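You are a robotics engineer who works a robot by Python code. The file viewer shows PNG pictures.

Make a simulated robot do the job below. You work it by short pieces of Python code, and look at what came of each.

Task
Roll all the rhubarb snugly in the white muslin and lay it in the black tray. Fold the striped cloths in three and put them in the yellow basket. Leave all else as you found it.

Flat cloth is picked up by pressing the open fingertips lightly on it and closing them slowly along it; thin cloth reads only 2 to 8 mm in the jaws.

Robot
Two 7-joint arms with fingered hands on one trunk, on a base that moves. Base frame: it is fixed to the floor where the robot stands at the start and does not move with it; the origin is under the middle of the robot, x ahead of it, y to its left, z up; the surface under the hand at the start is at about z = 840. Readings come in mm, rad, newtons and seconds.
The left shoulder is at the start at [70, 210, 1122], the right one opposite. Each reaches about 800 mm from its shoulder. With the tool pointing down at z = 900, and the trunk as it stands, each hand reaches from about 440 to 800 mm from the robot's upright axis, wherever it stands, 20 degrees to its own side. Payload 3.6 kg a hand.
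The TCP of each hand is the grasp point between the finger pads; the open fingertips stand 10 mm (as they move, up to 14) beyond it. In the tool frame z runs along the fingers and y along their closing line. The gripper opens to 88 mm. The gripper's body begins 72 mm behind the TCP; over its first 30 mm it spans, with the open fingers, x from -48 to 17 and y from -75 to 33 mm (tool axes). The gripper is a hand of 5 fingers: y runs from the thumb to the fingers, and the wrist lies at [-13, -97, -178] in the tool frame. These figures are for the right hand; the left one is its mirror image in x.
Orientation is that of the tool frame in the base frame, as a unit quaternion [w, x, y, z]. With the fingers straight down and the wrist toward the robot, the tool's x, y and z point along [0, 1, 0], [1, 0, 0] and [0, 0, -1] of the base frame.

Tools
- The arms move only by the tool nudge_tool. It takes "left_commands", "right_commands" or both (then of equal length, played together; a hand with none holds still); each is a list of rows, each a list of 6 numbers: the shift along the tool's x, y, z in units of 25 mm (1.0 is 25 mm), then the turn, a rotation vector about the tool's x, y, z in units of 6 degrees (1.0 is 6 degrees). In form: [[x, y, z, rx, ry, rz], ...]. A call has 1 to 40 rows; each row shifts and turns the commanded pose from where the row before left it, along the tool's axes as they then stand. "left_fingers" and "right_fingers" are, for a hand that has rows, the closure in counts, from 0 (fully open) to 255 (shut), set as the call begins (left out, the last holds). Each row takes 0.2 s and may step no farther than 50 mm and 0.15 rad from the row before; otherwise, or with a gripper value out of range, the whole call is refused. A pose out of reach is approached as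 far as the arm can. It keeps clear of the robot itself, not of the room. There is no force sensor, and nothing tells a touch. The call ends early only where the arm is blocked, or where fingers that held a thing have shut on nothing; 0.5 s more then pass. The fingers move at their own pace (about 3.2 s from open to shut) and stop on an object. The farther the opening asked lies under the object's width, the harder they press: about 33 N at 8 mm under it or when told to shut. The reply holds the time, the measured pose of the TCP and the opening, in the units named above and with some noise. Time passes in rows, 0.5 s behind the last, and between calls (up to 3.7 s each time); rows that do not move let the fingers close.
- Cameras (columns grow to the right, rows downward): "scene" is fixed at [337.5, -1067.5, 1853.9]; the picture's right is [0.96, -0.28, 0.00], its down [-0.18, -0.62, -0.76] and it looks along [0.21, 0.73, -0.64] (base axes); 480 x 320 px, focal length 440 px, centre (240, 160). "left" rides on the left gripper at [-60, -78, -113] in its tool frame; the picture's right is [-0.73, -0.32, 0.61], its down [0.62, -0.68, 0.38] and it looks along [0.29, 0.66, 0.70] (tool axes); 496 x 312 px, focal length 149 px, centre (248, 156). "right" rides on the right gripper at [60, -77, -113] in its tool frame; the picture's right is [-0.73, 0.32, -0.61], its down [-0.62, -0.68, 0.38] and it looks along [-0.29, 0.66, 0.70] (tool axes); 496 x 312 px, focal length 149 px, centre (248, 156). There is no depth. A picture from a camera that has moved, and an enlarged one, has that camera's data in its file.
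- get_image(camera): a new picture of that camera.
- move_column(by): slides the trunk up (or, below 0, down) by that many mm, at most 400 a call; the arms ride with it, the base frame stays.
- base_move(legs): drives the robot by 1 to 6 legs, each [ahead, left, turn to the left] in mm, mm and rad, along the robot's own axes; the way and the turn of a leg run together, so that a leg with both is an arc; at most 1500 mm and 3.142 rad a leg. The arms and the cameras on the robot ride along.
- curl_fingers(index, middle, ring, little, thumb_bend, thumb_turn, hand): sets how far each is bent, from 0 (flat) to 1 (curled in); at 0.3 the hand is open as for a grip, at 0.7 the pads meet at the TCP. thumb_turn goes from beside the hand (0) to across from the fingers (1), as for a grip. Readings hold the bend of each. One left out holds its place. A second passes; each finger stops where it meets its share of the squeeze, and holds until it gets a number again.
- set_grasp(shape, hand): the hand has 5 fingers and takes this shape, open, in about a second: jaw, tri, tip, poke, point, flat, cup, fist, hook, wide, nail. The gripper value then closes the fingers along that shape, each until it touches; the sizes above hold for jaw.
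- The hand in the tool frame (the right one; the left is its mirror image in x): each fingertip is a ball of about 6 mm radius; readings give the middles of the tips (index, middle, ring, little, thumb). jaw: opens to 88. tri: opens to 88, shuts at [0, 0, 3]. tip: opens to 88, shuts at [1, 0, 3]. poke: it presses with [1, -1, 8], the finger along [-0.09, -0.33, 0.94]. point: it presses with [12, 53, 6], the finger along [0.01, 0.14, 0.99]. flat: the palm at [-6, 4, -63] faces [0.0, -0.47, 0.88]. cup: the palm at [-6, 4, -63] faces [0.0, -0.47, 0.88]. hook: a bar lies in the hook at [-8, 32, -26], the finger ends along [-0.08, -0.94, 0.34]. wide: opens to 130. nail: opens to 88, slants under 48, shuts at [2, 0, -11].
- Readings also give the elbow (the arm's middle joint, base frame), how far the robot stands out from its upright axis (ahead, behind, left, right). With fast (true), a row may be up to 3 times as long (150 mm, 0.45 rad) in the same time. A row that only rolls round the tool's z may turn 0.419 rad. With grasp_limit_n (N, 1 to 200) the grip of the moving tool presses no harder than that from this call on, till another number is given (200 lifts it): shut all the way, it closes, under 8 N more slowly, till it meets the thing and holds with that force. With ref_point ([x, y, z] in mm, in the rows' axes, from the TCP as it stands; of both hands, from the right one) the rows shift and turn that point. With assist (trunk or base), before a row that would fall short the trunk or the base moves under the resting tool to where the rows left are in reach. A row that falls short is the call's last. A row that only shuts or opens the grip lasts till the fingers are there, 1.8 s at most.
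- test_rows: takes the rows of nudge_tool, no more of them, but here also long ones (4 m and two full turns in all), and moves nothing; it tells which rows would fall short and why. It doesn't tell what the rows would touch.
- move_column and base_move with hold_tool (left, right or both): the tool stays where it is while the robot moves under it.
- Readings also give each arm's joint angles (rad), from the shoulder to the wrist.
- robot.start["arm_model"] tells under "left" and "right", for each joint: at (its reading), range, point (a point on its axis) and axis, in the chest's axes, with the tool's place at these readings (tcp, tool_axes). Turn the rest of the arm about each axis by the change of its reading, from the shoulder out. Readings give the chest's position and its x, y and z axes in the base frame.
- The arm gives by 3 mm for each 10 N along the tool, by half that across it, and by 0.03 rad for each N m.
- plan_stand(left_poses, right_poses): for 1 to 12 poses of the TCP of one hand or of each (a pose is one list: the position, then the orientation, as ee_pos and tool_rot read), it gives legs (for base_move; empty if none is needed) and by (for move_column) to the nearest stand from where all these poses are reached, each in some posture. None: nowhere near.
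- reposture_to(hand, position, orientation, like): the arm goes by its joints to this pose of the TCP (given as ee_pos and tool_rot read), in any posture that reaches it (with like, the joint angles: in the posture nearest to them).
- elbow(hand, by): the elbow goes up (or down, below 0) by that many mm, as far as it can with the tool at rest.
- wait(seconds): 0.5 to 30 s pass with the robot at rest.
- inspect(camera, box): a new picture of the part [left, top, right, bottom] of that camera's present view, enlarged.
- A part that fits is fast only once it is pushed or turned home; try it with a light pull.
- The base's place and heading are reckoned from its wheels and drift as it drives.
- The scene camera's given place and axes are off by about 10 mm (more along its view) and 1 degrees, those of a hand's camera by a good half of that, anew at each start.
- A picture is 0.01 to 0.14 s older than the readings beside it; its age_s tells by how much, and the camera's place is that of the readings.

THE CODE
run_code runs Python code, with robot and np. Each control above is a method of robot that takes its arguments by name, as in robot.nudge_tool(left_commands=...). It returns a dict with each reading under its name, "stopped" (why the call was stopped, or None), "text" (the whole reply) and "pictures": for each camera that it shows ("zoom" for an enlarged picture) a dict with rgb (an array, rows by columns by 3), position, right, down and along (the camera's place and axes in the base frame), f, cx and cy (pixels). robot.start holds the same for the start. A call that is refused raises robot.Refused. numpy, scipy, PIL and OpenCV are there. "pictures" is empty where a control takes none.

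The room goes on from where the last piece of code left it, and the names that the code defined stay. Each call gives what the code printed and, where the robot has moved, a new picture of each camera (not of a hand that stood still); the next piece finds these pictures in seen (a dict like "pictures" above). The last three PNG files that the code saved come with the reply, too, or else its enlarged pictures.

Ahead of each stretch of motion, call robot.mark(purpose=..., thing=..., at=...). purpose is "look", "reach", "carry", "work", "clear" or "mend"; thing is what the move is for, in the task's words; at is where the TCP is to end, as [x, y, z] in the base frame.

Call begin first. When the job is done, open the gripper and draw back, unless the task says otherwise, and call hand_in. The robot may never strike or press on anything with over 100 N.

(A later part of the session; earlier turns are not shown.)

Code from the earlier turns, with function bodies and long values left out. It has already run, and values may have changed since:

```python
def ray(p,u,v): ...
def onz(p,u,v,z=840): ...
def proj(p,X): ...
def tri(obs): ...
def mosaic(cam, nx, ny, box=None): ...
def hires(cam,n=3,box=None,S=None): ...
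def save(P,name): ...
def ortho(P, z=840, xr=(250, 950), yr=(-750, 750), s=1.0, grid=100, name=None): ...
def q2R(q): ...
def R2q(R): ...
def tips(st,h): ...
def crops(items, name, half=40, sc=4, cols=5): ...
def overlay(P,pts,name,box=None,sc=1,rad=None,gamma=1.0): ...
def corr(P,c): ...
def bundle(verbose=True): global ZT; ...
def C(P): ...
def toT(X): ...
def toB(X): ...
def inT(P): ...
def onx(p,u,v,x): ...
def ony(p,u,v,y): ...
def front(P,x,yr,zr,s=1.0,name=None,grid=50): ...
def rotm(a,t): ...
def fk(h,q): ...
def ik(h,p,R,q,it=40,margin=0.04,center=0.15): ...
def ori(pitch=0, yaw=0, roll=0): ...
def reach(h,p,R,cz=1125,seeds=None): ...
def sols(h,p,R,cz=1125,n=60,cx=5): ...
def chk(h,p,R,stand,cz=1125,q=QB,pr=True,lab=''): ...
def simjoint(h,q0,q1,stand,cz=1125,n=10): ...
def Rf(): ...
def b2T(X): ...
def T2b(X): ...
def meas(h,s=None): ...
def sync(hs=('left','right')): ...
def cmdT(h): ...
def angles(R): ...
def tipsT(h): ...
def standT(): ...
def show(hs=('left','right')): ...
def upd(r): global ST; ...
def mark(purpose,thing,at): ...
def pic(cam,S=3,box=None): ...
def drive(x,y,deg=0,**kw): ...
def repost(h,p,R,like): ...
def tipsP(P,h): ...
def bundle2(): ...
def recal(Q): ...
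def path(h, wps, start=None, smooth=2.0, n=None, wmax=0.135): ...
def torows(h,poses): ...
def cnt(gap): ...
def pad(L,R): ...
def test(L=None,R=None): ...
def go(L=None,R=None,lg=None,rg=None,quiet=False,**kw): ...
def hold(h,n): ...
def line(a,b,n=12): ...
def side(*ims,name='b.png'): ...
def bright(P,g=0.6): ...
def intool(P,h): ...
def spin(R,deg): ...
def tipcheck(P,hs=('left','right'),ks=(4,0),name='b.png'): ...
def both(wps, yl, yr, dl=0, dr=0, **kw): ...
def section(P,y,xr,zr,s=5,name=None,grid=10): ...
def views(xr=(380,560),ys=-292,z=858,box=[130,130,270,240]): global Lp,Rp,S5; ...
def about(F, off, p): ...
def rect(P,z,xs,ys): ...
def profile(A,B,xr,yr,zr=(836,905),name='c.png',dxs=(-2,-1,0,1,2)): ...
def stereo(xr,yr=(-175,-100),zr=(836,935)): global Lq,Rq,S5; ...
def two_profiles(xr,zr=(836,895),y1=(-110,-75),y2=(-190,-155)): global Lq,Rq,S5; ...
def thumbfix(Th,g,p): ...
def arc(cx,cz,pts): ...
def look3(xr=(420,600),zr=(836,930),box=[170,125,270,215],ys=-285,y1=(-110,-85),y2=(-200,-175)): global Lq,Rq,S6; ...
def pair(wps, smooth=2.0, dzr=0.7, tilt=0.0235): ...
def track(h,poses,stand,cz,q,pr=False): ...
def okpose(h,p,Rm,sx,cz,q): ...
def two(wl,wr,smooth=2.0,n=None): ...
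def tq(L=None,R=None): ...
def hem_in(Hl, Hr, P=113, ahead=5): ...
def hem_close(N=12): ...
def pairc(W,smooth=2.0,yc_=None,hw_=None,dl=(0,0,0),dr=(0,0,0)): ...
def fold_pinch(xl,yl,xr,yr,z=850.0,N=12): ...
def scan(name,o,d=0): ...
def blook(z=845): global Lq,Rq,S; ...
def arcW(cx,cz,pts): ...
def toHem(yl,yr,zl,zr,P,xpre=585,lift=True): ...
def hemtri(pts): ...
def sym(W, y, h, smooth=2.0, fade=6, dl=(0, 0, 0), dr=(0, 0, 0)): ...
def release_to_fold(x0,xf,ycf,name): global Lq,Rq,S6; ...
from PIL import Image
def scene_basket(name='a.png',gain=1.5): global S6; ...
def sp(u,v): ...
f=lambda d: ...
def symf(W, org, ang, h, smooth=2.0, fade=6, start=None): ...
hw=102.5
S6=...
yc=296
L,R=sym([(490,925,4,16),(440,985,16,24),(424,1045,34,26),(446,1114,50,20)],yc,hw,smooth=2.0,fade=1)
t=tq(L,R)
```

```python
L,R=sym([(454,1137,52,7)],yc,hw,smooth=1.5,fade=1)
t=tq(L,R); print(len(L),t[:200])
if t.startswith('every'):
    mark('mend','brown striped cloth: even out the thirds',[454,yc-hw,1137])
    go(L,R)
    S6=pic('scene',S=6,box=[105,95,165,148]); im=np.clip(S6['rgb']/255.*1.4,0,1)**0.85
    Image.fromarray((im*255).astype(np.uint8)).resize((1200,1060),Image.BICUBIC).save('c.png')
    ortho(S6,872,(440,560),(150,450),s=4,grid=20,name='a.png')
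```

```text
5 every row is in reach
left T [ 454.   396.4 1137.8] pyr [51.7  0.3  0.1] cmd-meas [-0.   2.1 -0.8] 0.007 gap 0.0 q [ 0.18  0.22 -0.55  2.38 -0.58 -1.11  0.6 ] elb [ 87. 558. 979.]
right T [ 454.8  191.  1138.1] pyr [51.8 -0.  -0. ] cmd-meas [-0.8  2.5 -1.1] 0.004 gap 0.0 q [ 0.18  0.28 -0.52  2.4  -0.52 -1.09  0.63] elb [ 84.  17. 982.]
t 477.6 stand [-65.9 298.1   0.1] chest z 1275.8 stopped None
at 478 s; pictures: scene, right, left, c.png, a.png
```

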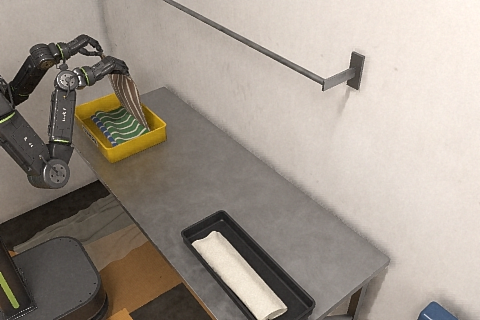

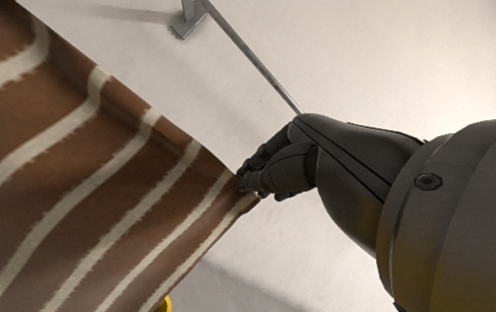

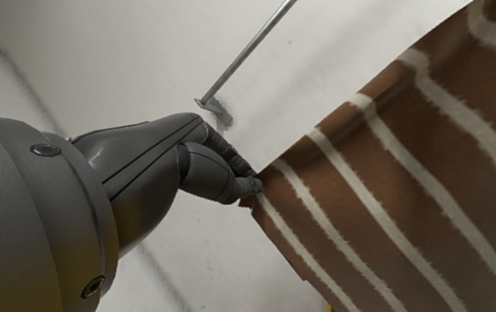

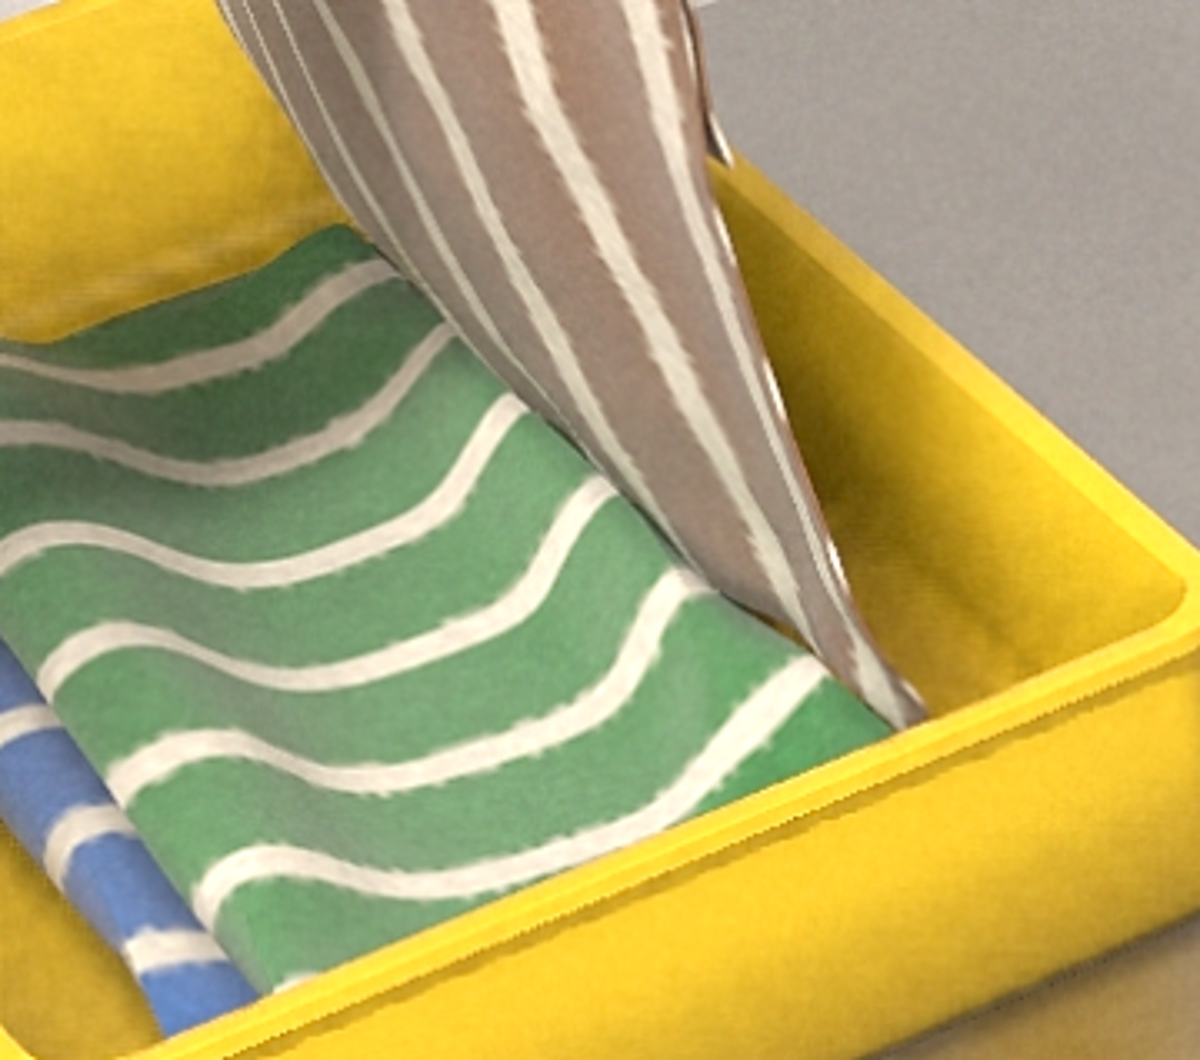

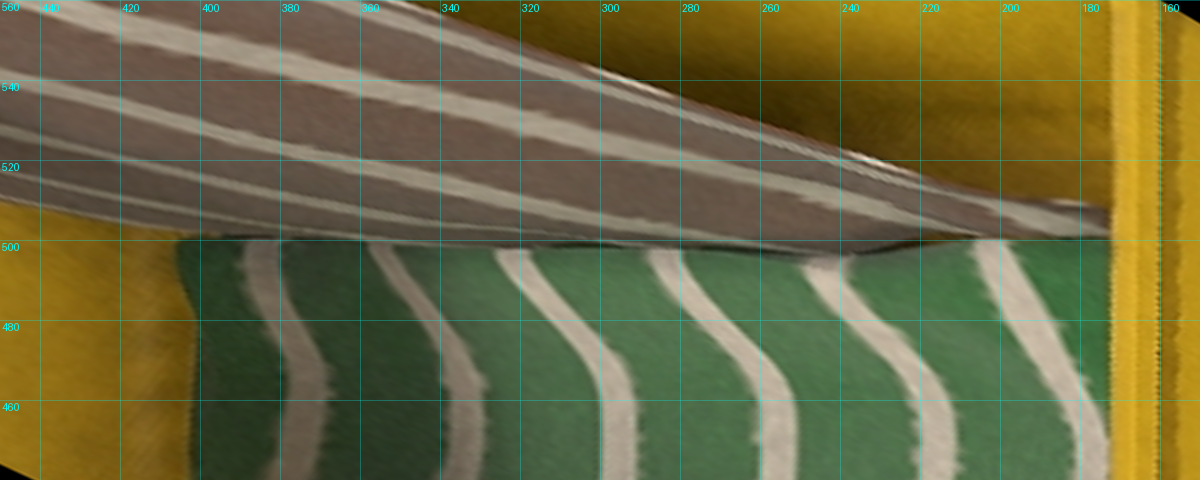

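```python
L,R=sym([(441,1122,50,10),(420,1076,38,17),(386,1020,26,17)],yc,hw,smooth=2.0,fade=1)
t=tq(L,R); print(len(L),t[:200])
if t.startswith('every'):
    mark('work','brown striped cloth: lay the bottom third in the basket',[386,yc-hw,1020])
    go(L,R)
    scene_basket('c.png',gain=1.3)
    Lq=pic('left',S=3); Rq=pic('right',S=3)
    side(Image.fromarray(Lq['rgb']).resize((744,468)),Image.fromarray(Rq['rgb']).resize((744,468)),name='b.png')
    ortho(S6,872,(330,560),(130,470),s=3,grid=20,name='a.png')
```

```text
11 every row is in reach
left T [ 385.7  396.6 1021.6] pyr [25.7 -0.  -0.2] cmd-meas [ 0.3  1.9 -1.6] 0.007 gap 0.0 q [-0.01  0.22 -0.56  2.43 -0.42 -1.37  0.55] elb [ 30. 560. 969.]
right T [ 386.7  191.  1021.3] pyr [25.9  0.  -0. ] cmd-meas [-0.7  2.5 -1.3] 0.001 gap 0.0 q [-0.04  0.24 -0.5   2.44 -0.37 -1.33  0.52] elb [ 20.  26. 970.]
t 480.5 stand [-65.9 298.1   0.1] chest z 1275.9 stopped None
at 481 s; pictures: scene, right, left, c.png, b.png, a.png
```

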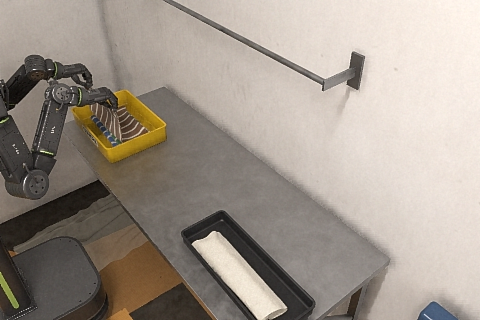

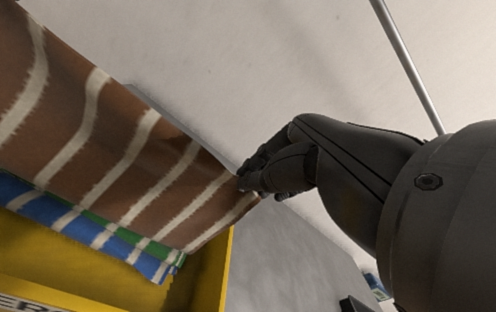

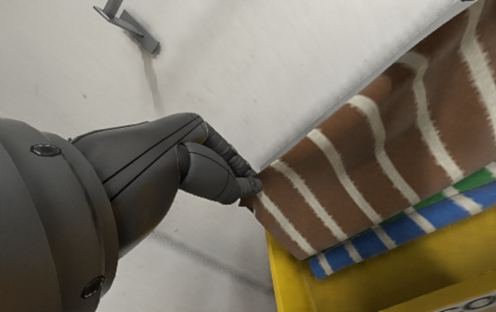

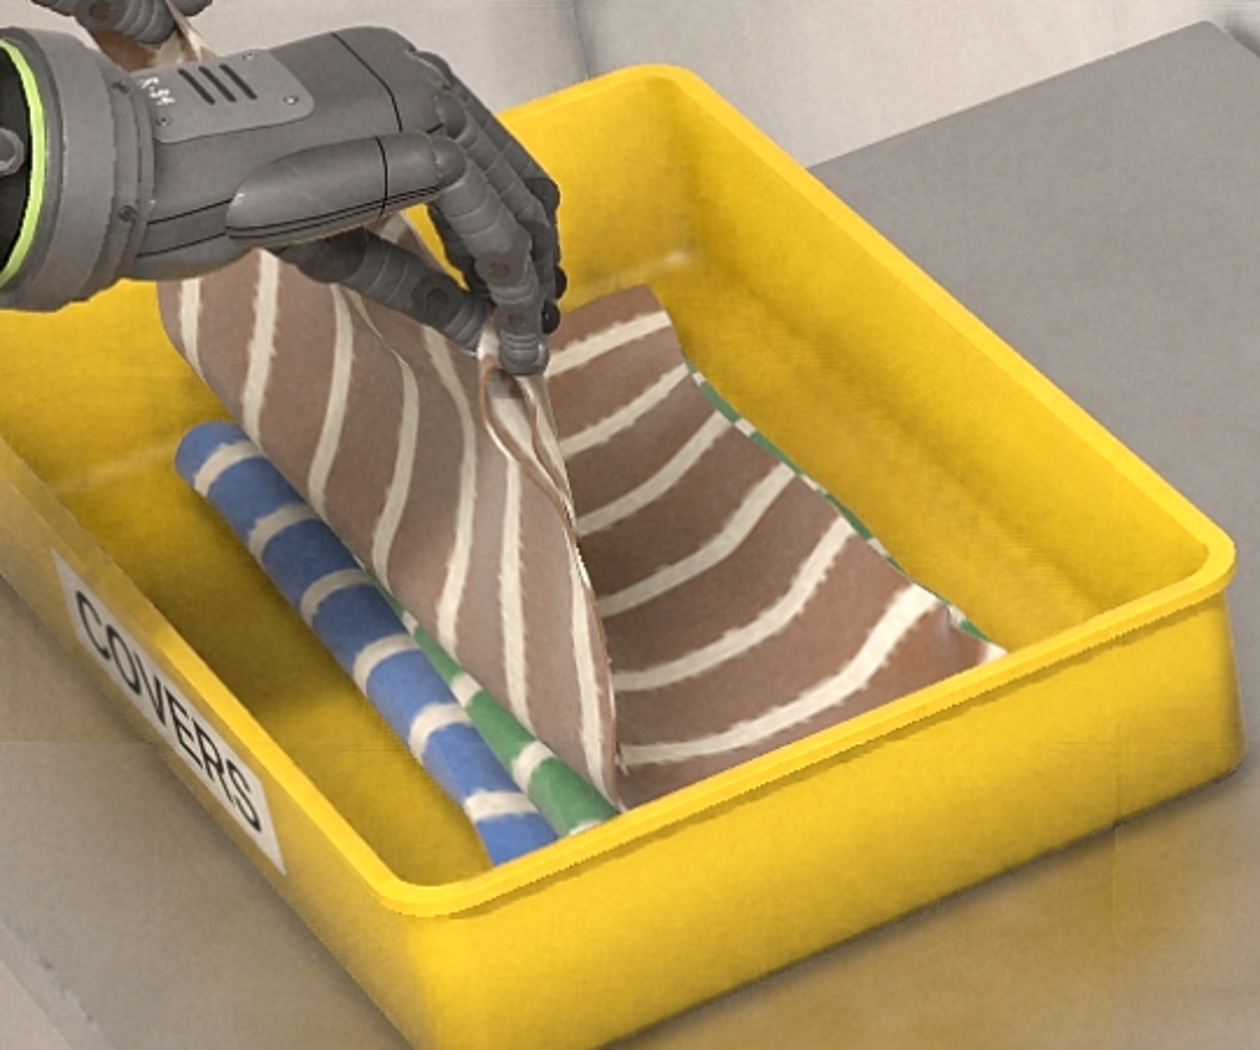

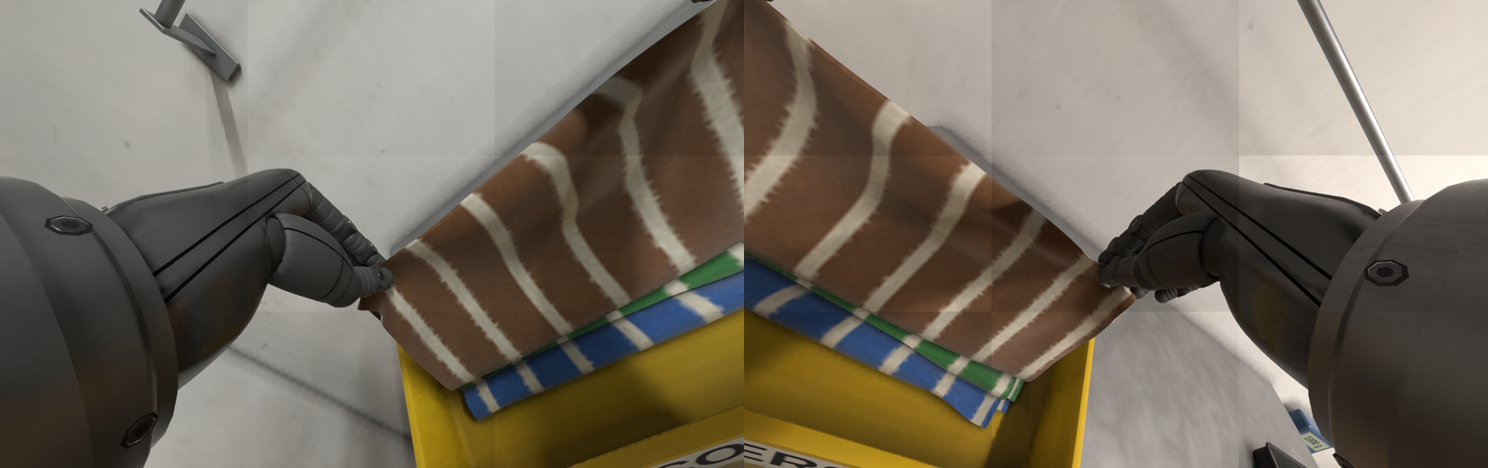

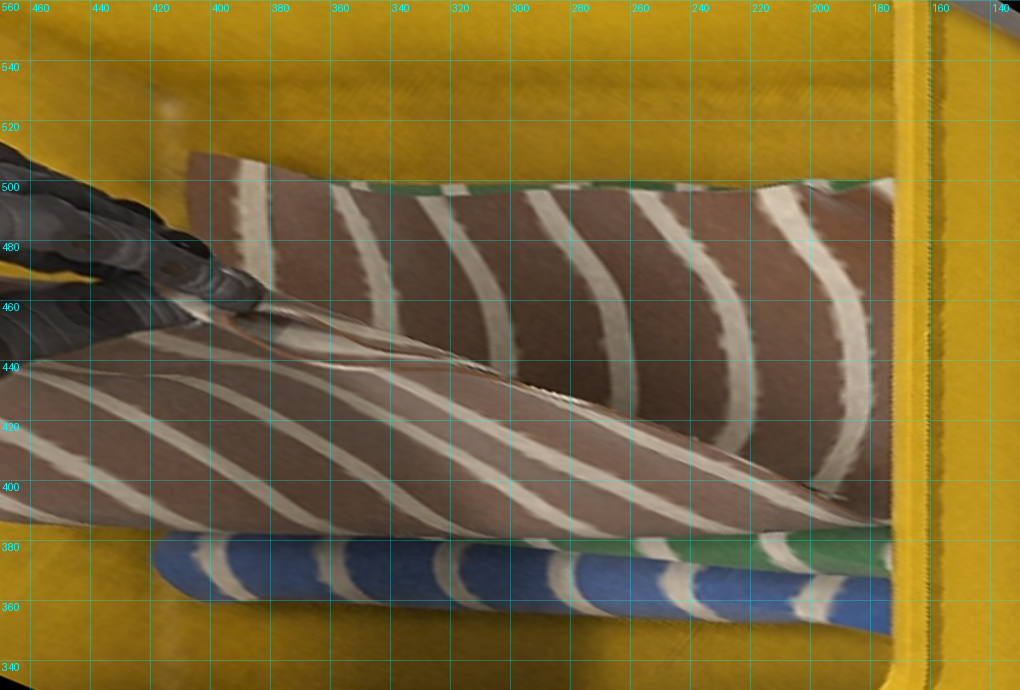

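```python
for P0,pe in ((20,-4),(23,-4),(20,-2),(23,-2),(23,0)):
    W=[(374,1008,P0+1,7),(374,991,P0,6),(400,983,P0-5,12),(430,968,10,15),(454,946,6,15),(476,918,pe+4,13),(487,895,pe,9)]
    L,R=sym(W,yc,hw,smooth=1.2,fade=1)
    t=tq(L,R); print(P0,pe,len(L),t[:200])
    if t.startswith('every'): break
if t.startswith('every'):
    mark('work','brown striped cloth: second fold',[487,yc-hw,895])
    go(L,R)
    scene_basket('c.png',gain=1.3)
    Lq=pic('left',S=3); Rq=pic('right',S=3)
    side(Image.fromarray(ortho(Lq,880,(290,560),(100,470),s=1.9,grid=20)),Image.fromarray(ortho(Rq,880,(290,560),(100,470),s=1.9,grid=20)),name='a.png')
    profile(Lq,Rq,(375,525),(270,325),(838,915),name='b.png',dxs=(-1,0,1))
```

```text
20 -4 19 left hand would fall short: row 11, 13, 14, 15, 16, 17, 18, 19 (row 11: the arm would meet the robot's body; short by 4.0 mm and 0.017 rad; another posture of the arm reaches the last pose; with assis
23 -4 19 left hand would fall short: row 14, 15, 16, 17, 18, 19 (row 14: the arm would meet the robot's body; short by 12.0 mm and 0.035 rad; another posture of the arm reaches the last pose; with assist the r
20 -2 19 left hand would fall short: row 11 (row 11: the arm would meet the robot's body; short by 4.0 mm and 0.017 rad; another posture of the arm reaches the last pose; with assist the robot looks for a plac
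23 -2 19 every row is in reach
left T [485.2 396.  897.1] pyr [-1.7  0.1 -0.1] cmd-meas [ 1.8  2.5 -2.1] 0.005 gap 0.0 q [ 0.3   0.04 -0.36  1.72 -0.08 -1.41  0.38] elb [125. 510. 987.]
right T [487.4 190.9 895.5] pyr [-2.1  0.1  0.1] cmd-meas [-0.4  2.6 -0.5] 0.003 gap 0.0 q [ 0.31  0.08 -0.36  1.72 -0.03 -1.4   0.37] elb [125.  72. 988.]
t 485.5 stand [-65.9 298.1   0.1] chest z 1275.7 stopped None
max corr 0.9541278
at 486 s; pictures: scene, right, left, c.png, a.png, b.png
```

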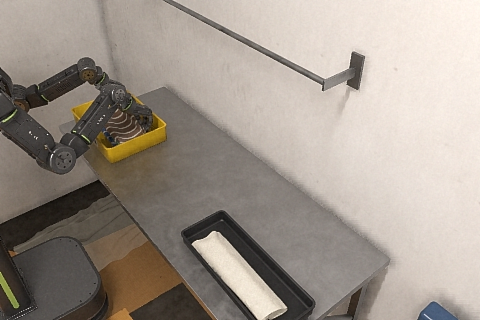

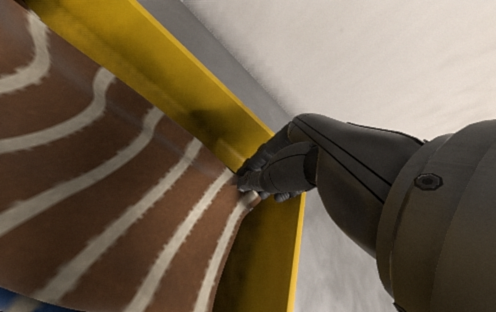

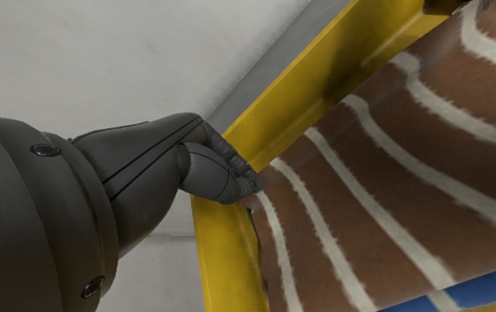

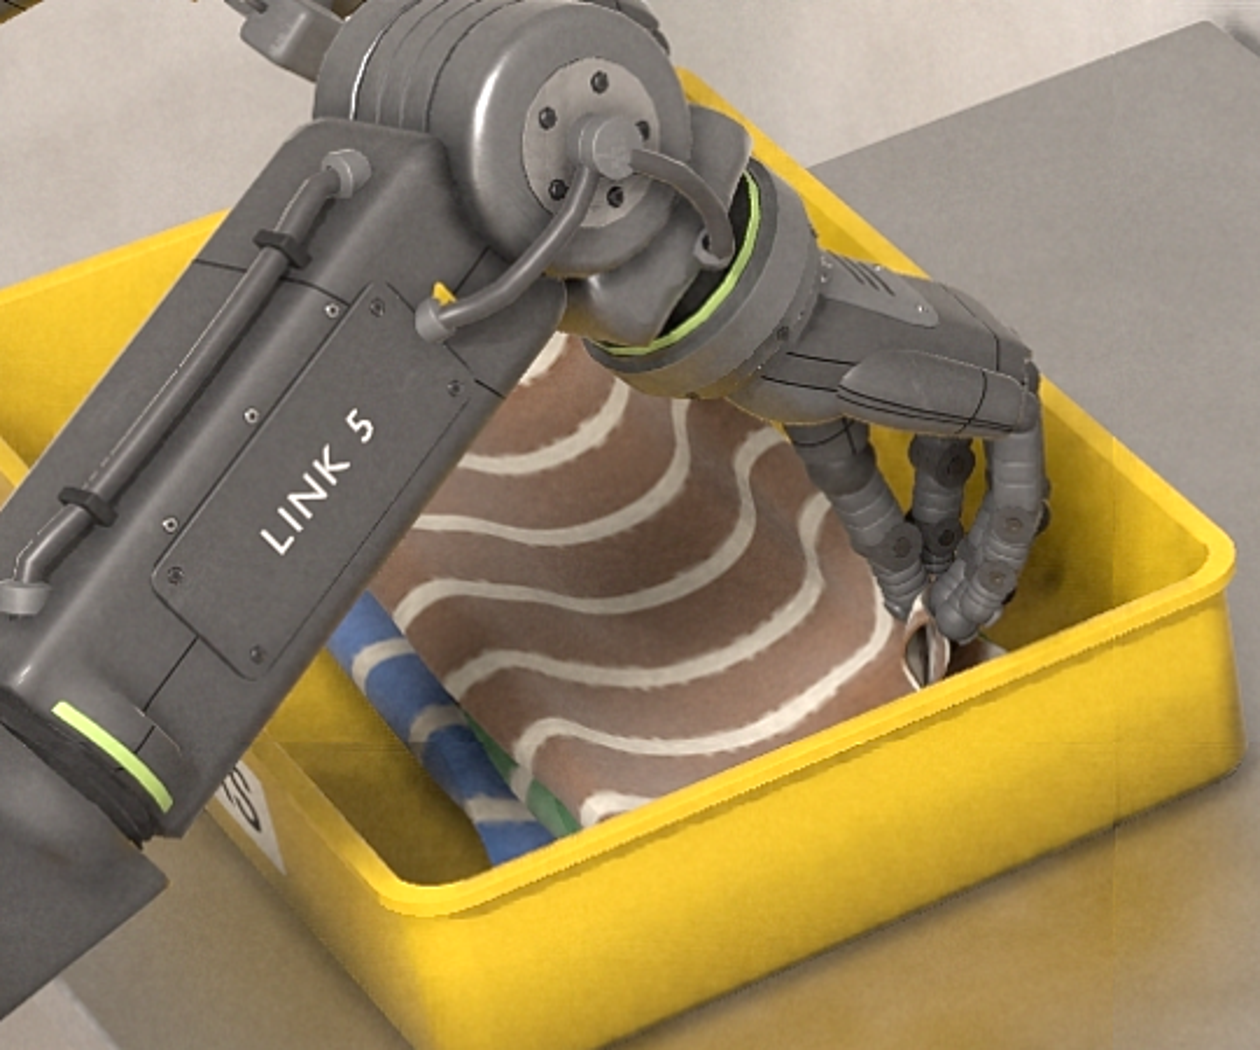

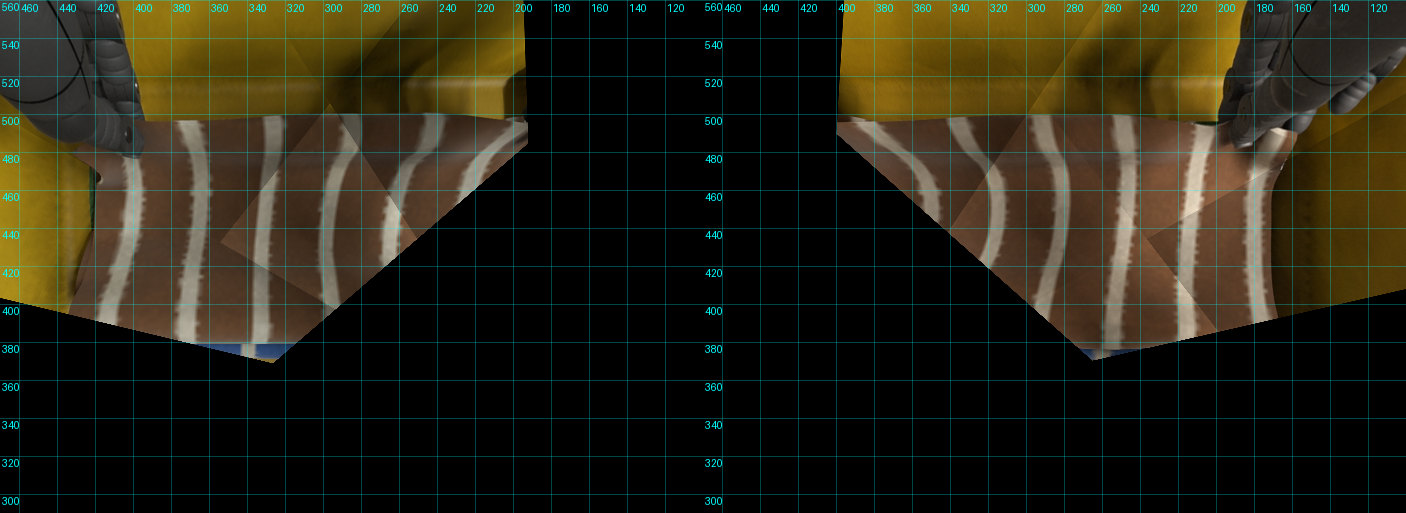

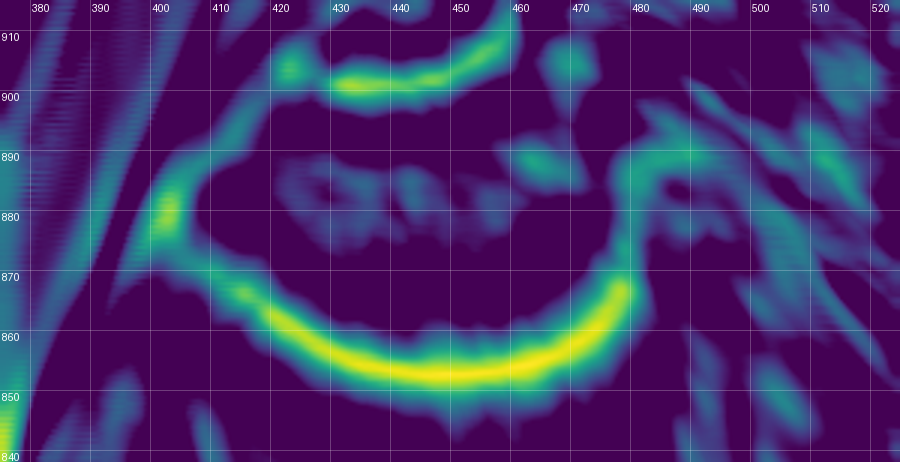

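```python
L,R=sym([(496,893,-2,4)],yc,hw,smooth=1,fade=1)
La,Ra=symf([(501,894,-2,1.1),(503,918,3,9),(503,975,15,22)],(0,yc),0,hw,smooth=1.2,fade=1,start=(L[-1],R[-1]))
t=tq(L+La,R+Ra); print(len(L),len(La),t[:200])
if t.startswith('every'):
    mark('work','brown striped cloth: lay the top third',[496,yc-hw,893])
    go(L,R,quiet=True)
    mark('clear','brown striped cloth',[503,yc-hw,975])
    go(La,Ra,lg=28,rg=28)
    scene_basket('c.png',gain=1.3)
    Lq=pic('left',S=3); Rq=pic('right',S=3)
    side(Image.fromarray(ortho(Lq,878,(290,560),(100,470),s=1.9,grid=20)),Image.fromarray(ortho(Rq,878,(290,560),(100,470),s=1.9,grid=20)),name='a.png')
    profile(Lq,Rq,(385,525),(270,325),(838,915),name='b.png',dxs=(-1,0,1))
```

```text
4 12 every row is in reach
left T [501.4 396.6 978. ] pyr [15.   0.1 -0. ] cmd-meas [ 1.6  1.9 -3. ] 0.002 gap 29.0 q [ 0.38  0.25 -0.56  1.94 -0.1  -1.36  0.62] elb [ 142.  569. 1002.]
right T [503.9 191.  975.1] pyr [14.8  0.3  0.2] cmd-meas [-0.9  2.5 -0.1] 0.007 gap 29.4 q [ 0.37  0.29 -0.54  1.94 -0.05 -1.33  0.61] elb [ 138.   14. 1004.]
t 490.9 stand [-65.9 298.1   0.1] chest z 1276.4 stopped None
max corr 0.94307184
at 491 s; pictures: scene, right, left, c.png, a.png, b.png
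```

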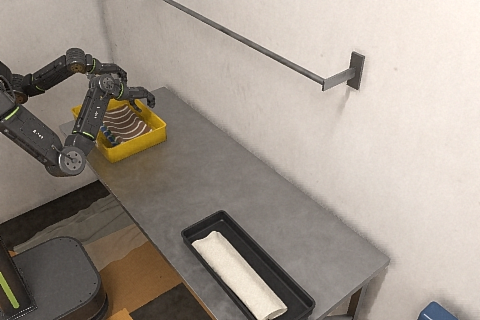

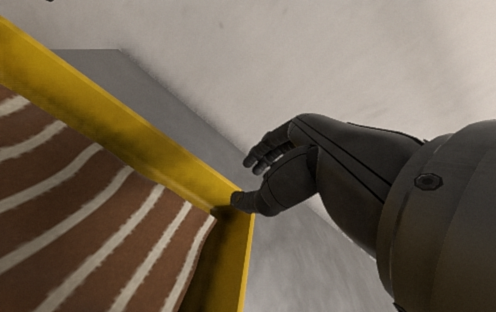

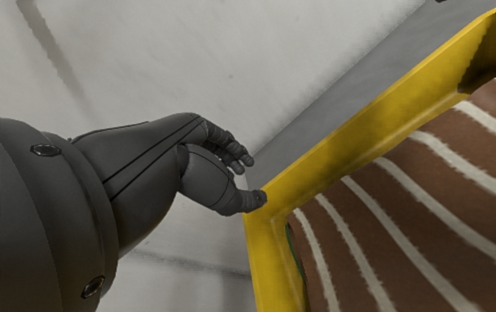

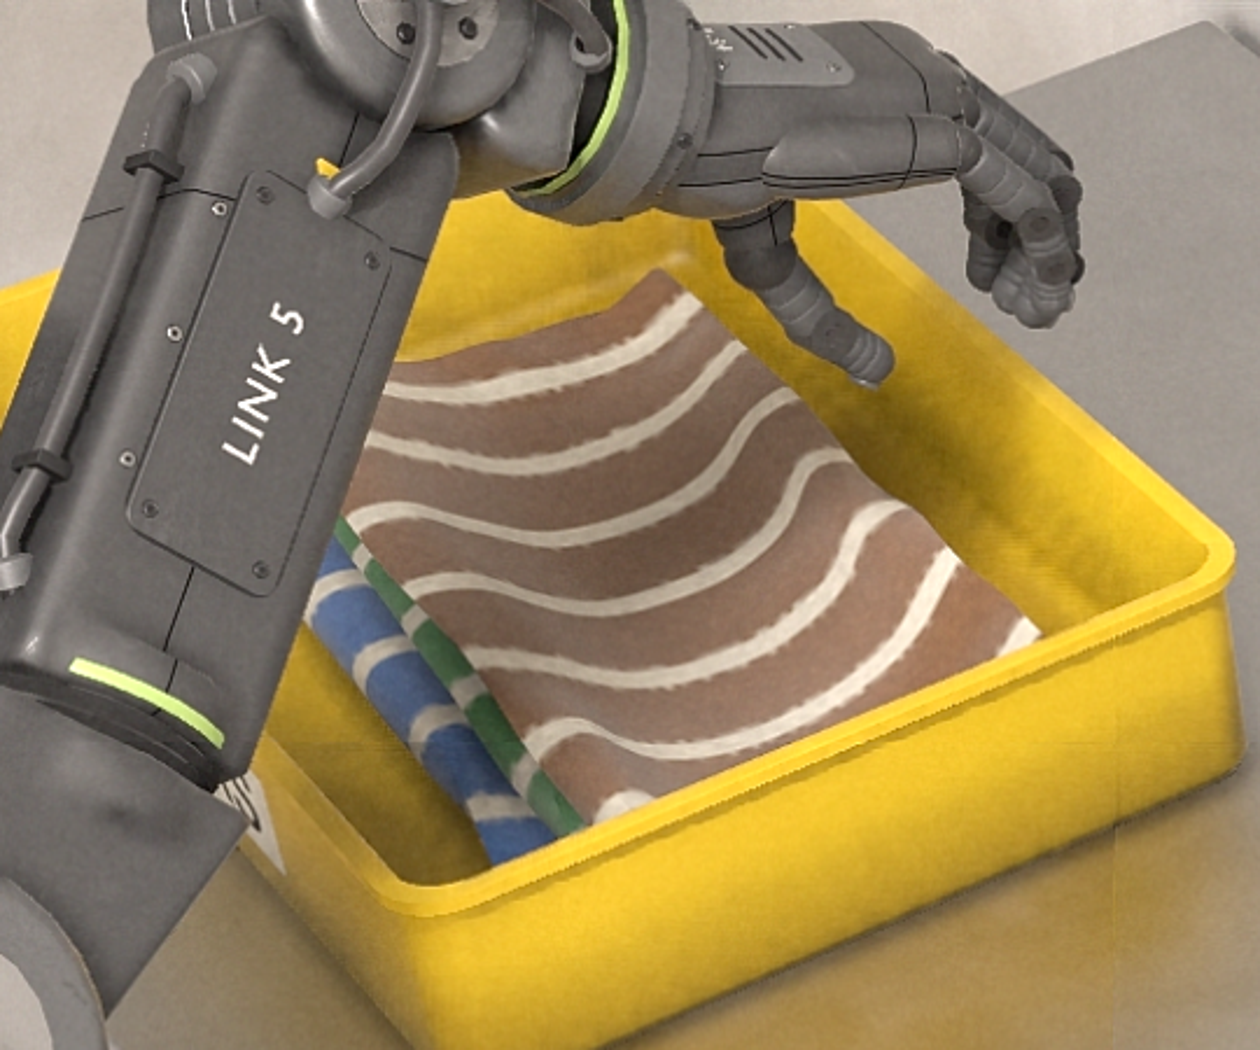

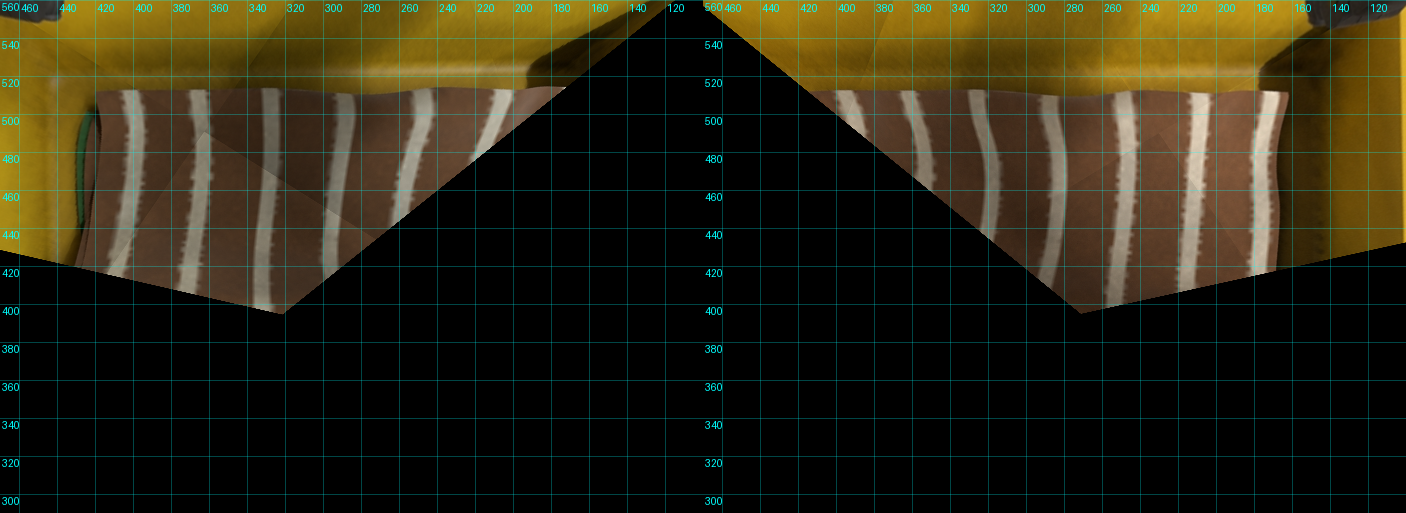

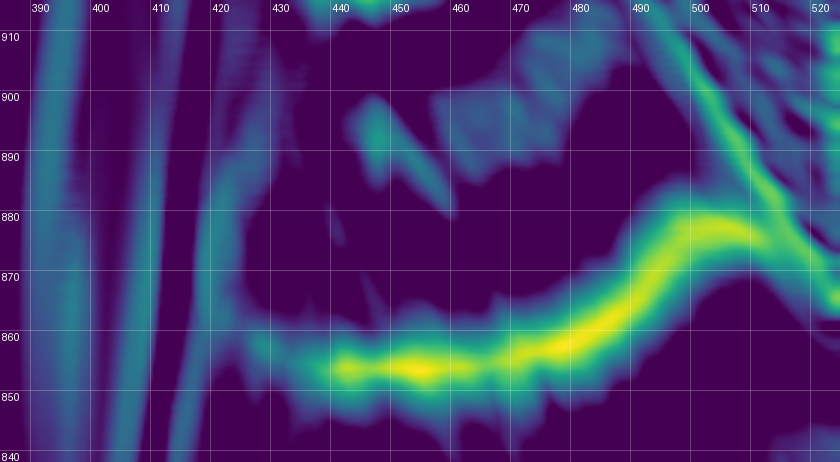

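```python
sync()
for P,xe,ze in ((30,400,1075),(36,400,1085),(42,410,1090)):
    L,R=two([([460,yc+125,1030],ori((15+P)/2),26),([xe,yc+150,ze],ori(P),24)],[([460,yc-125,1030],ori((15+P)/2),26),([xe,yc-150,ze],ori(P),24)],smooth=2.5)
    t=tq(L,R); print(P,len(L),t[:200])
    if t.startswith('every'): break
if t.startswith('every'):
    mark('clear','striped cloths in the yellow basket',[xe,yc-150,ze])
    go(L,R,lg=88,rg=88)
    scene_basket('c.png',gain=1.3)
    Lq=pic('left',S=3); Rq=pic('right',S=3)
    side(Image.fromarray(Lq['rgb']).resize((744,468)),Image.fromarray(Rq['rgb']).resize((744,468)),name='b.png')
    side(Image.fromarray(ortho(Lq,872,(290,560),(100,470),s=1.9,grid=20)),Image.fromarray(ortho(Rq,872,(290,560),(100,470),s=1.9,grid=20)),name='a.png')
```

```text
30 9 every row is in reach
left T [ 399.2  446.2 1074.4] pyr [30.2 -0.   0. ] cmd-meas [ 0.8 -0.2  0.6] 0.004 gap 87.2 q [ 0.07  0.35 -0.41  2.54 -0.22 -1.42  0.52] elb [ 55. 601. 982.]
right T [ 399.3  147.3 1075.5] pyr [29.7  0.  -0.1] cmd-meas [ 0.7 -1.3 -0.5] 0.005 gap 82.8 q [ 0.06  0.37 -0.37  2.54 -0.18 -1.41  0.52] elb [ 51. -14. 984.]
t 493.9 stand [-65.9 298.1   0.1] chest z 1275.7 stopped None
at 494 s; pictures: scene, right, left, c.png, b.png, a.png
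```

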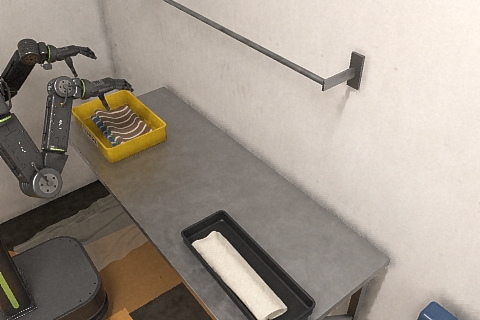

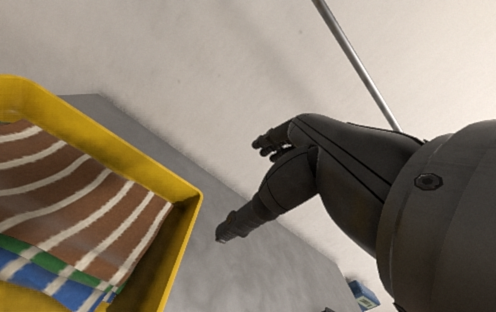

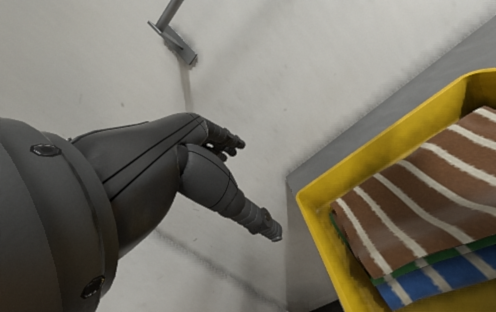

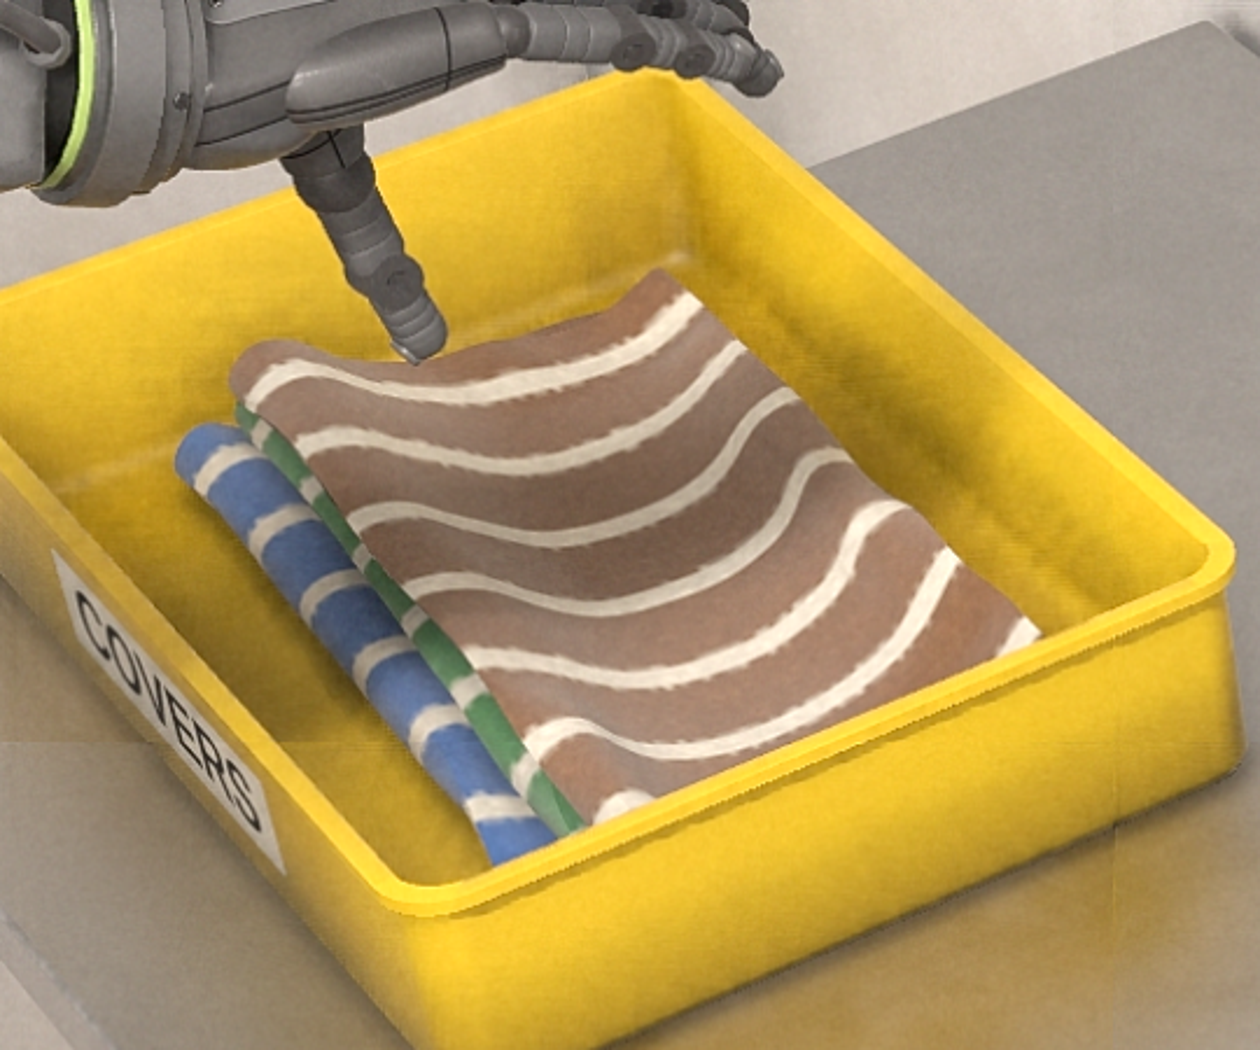

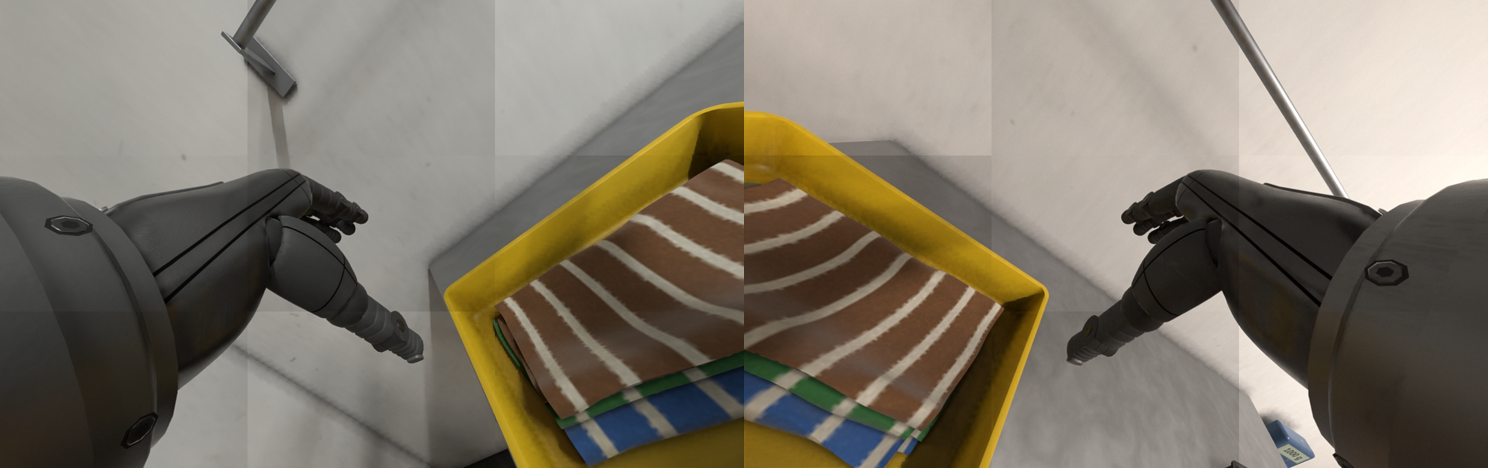

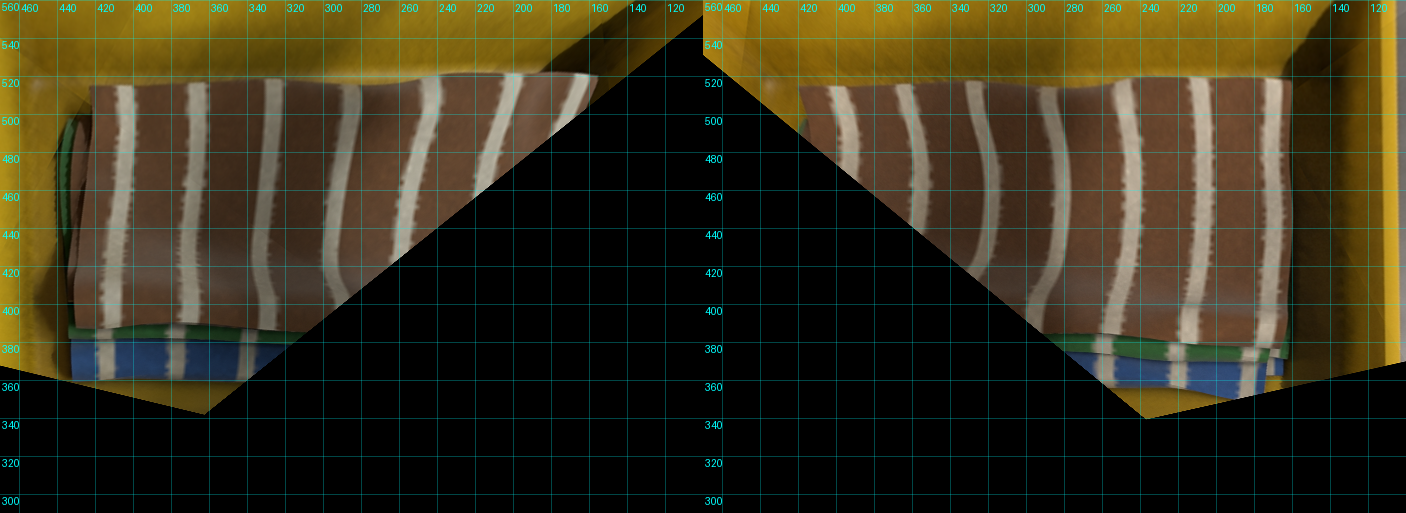

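```python
S0=pic('scene',S=2)
st=robot.start['pictures']['scene']['rgb']
side(Image.fromarray(st).resize((960,640),Image.BICUBIC),Image.fromarray(S0['rgb']).resize((960,640)),name='a.png')
S6=pic('scene',S=6,box=[170,200,330,320]); Image.fromarray(S6['rgb']).resize((1280,960),Image.BICUBIC).save('b.png')
ortho(S0,845,(250,760),(-790,520),s=1.0,grid=100,name='c.png');
```

```text
at 494 s; pictures: a.png, b.png, c.png
```

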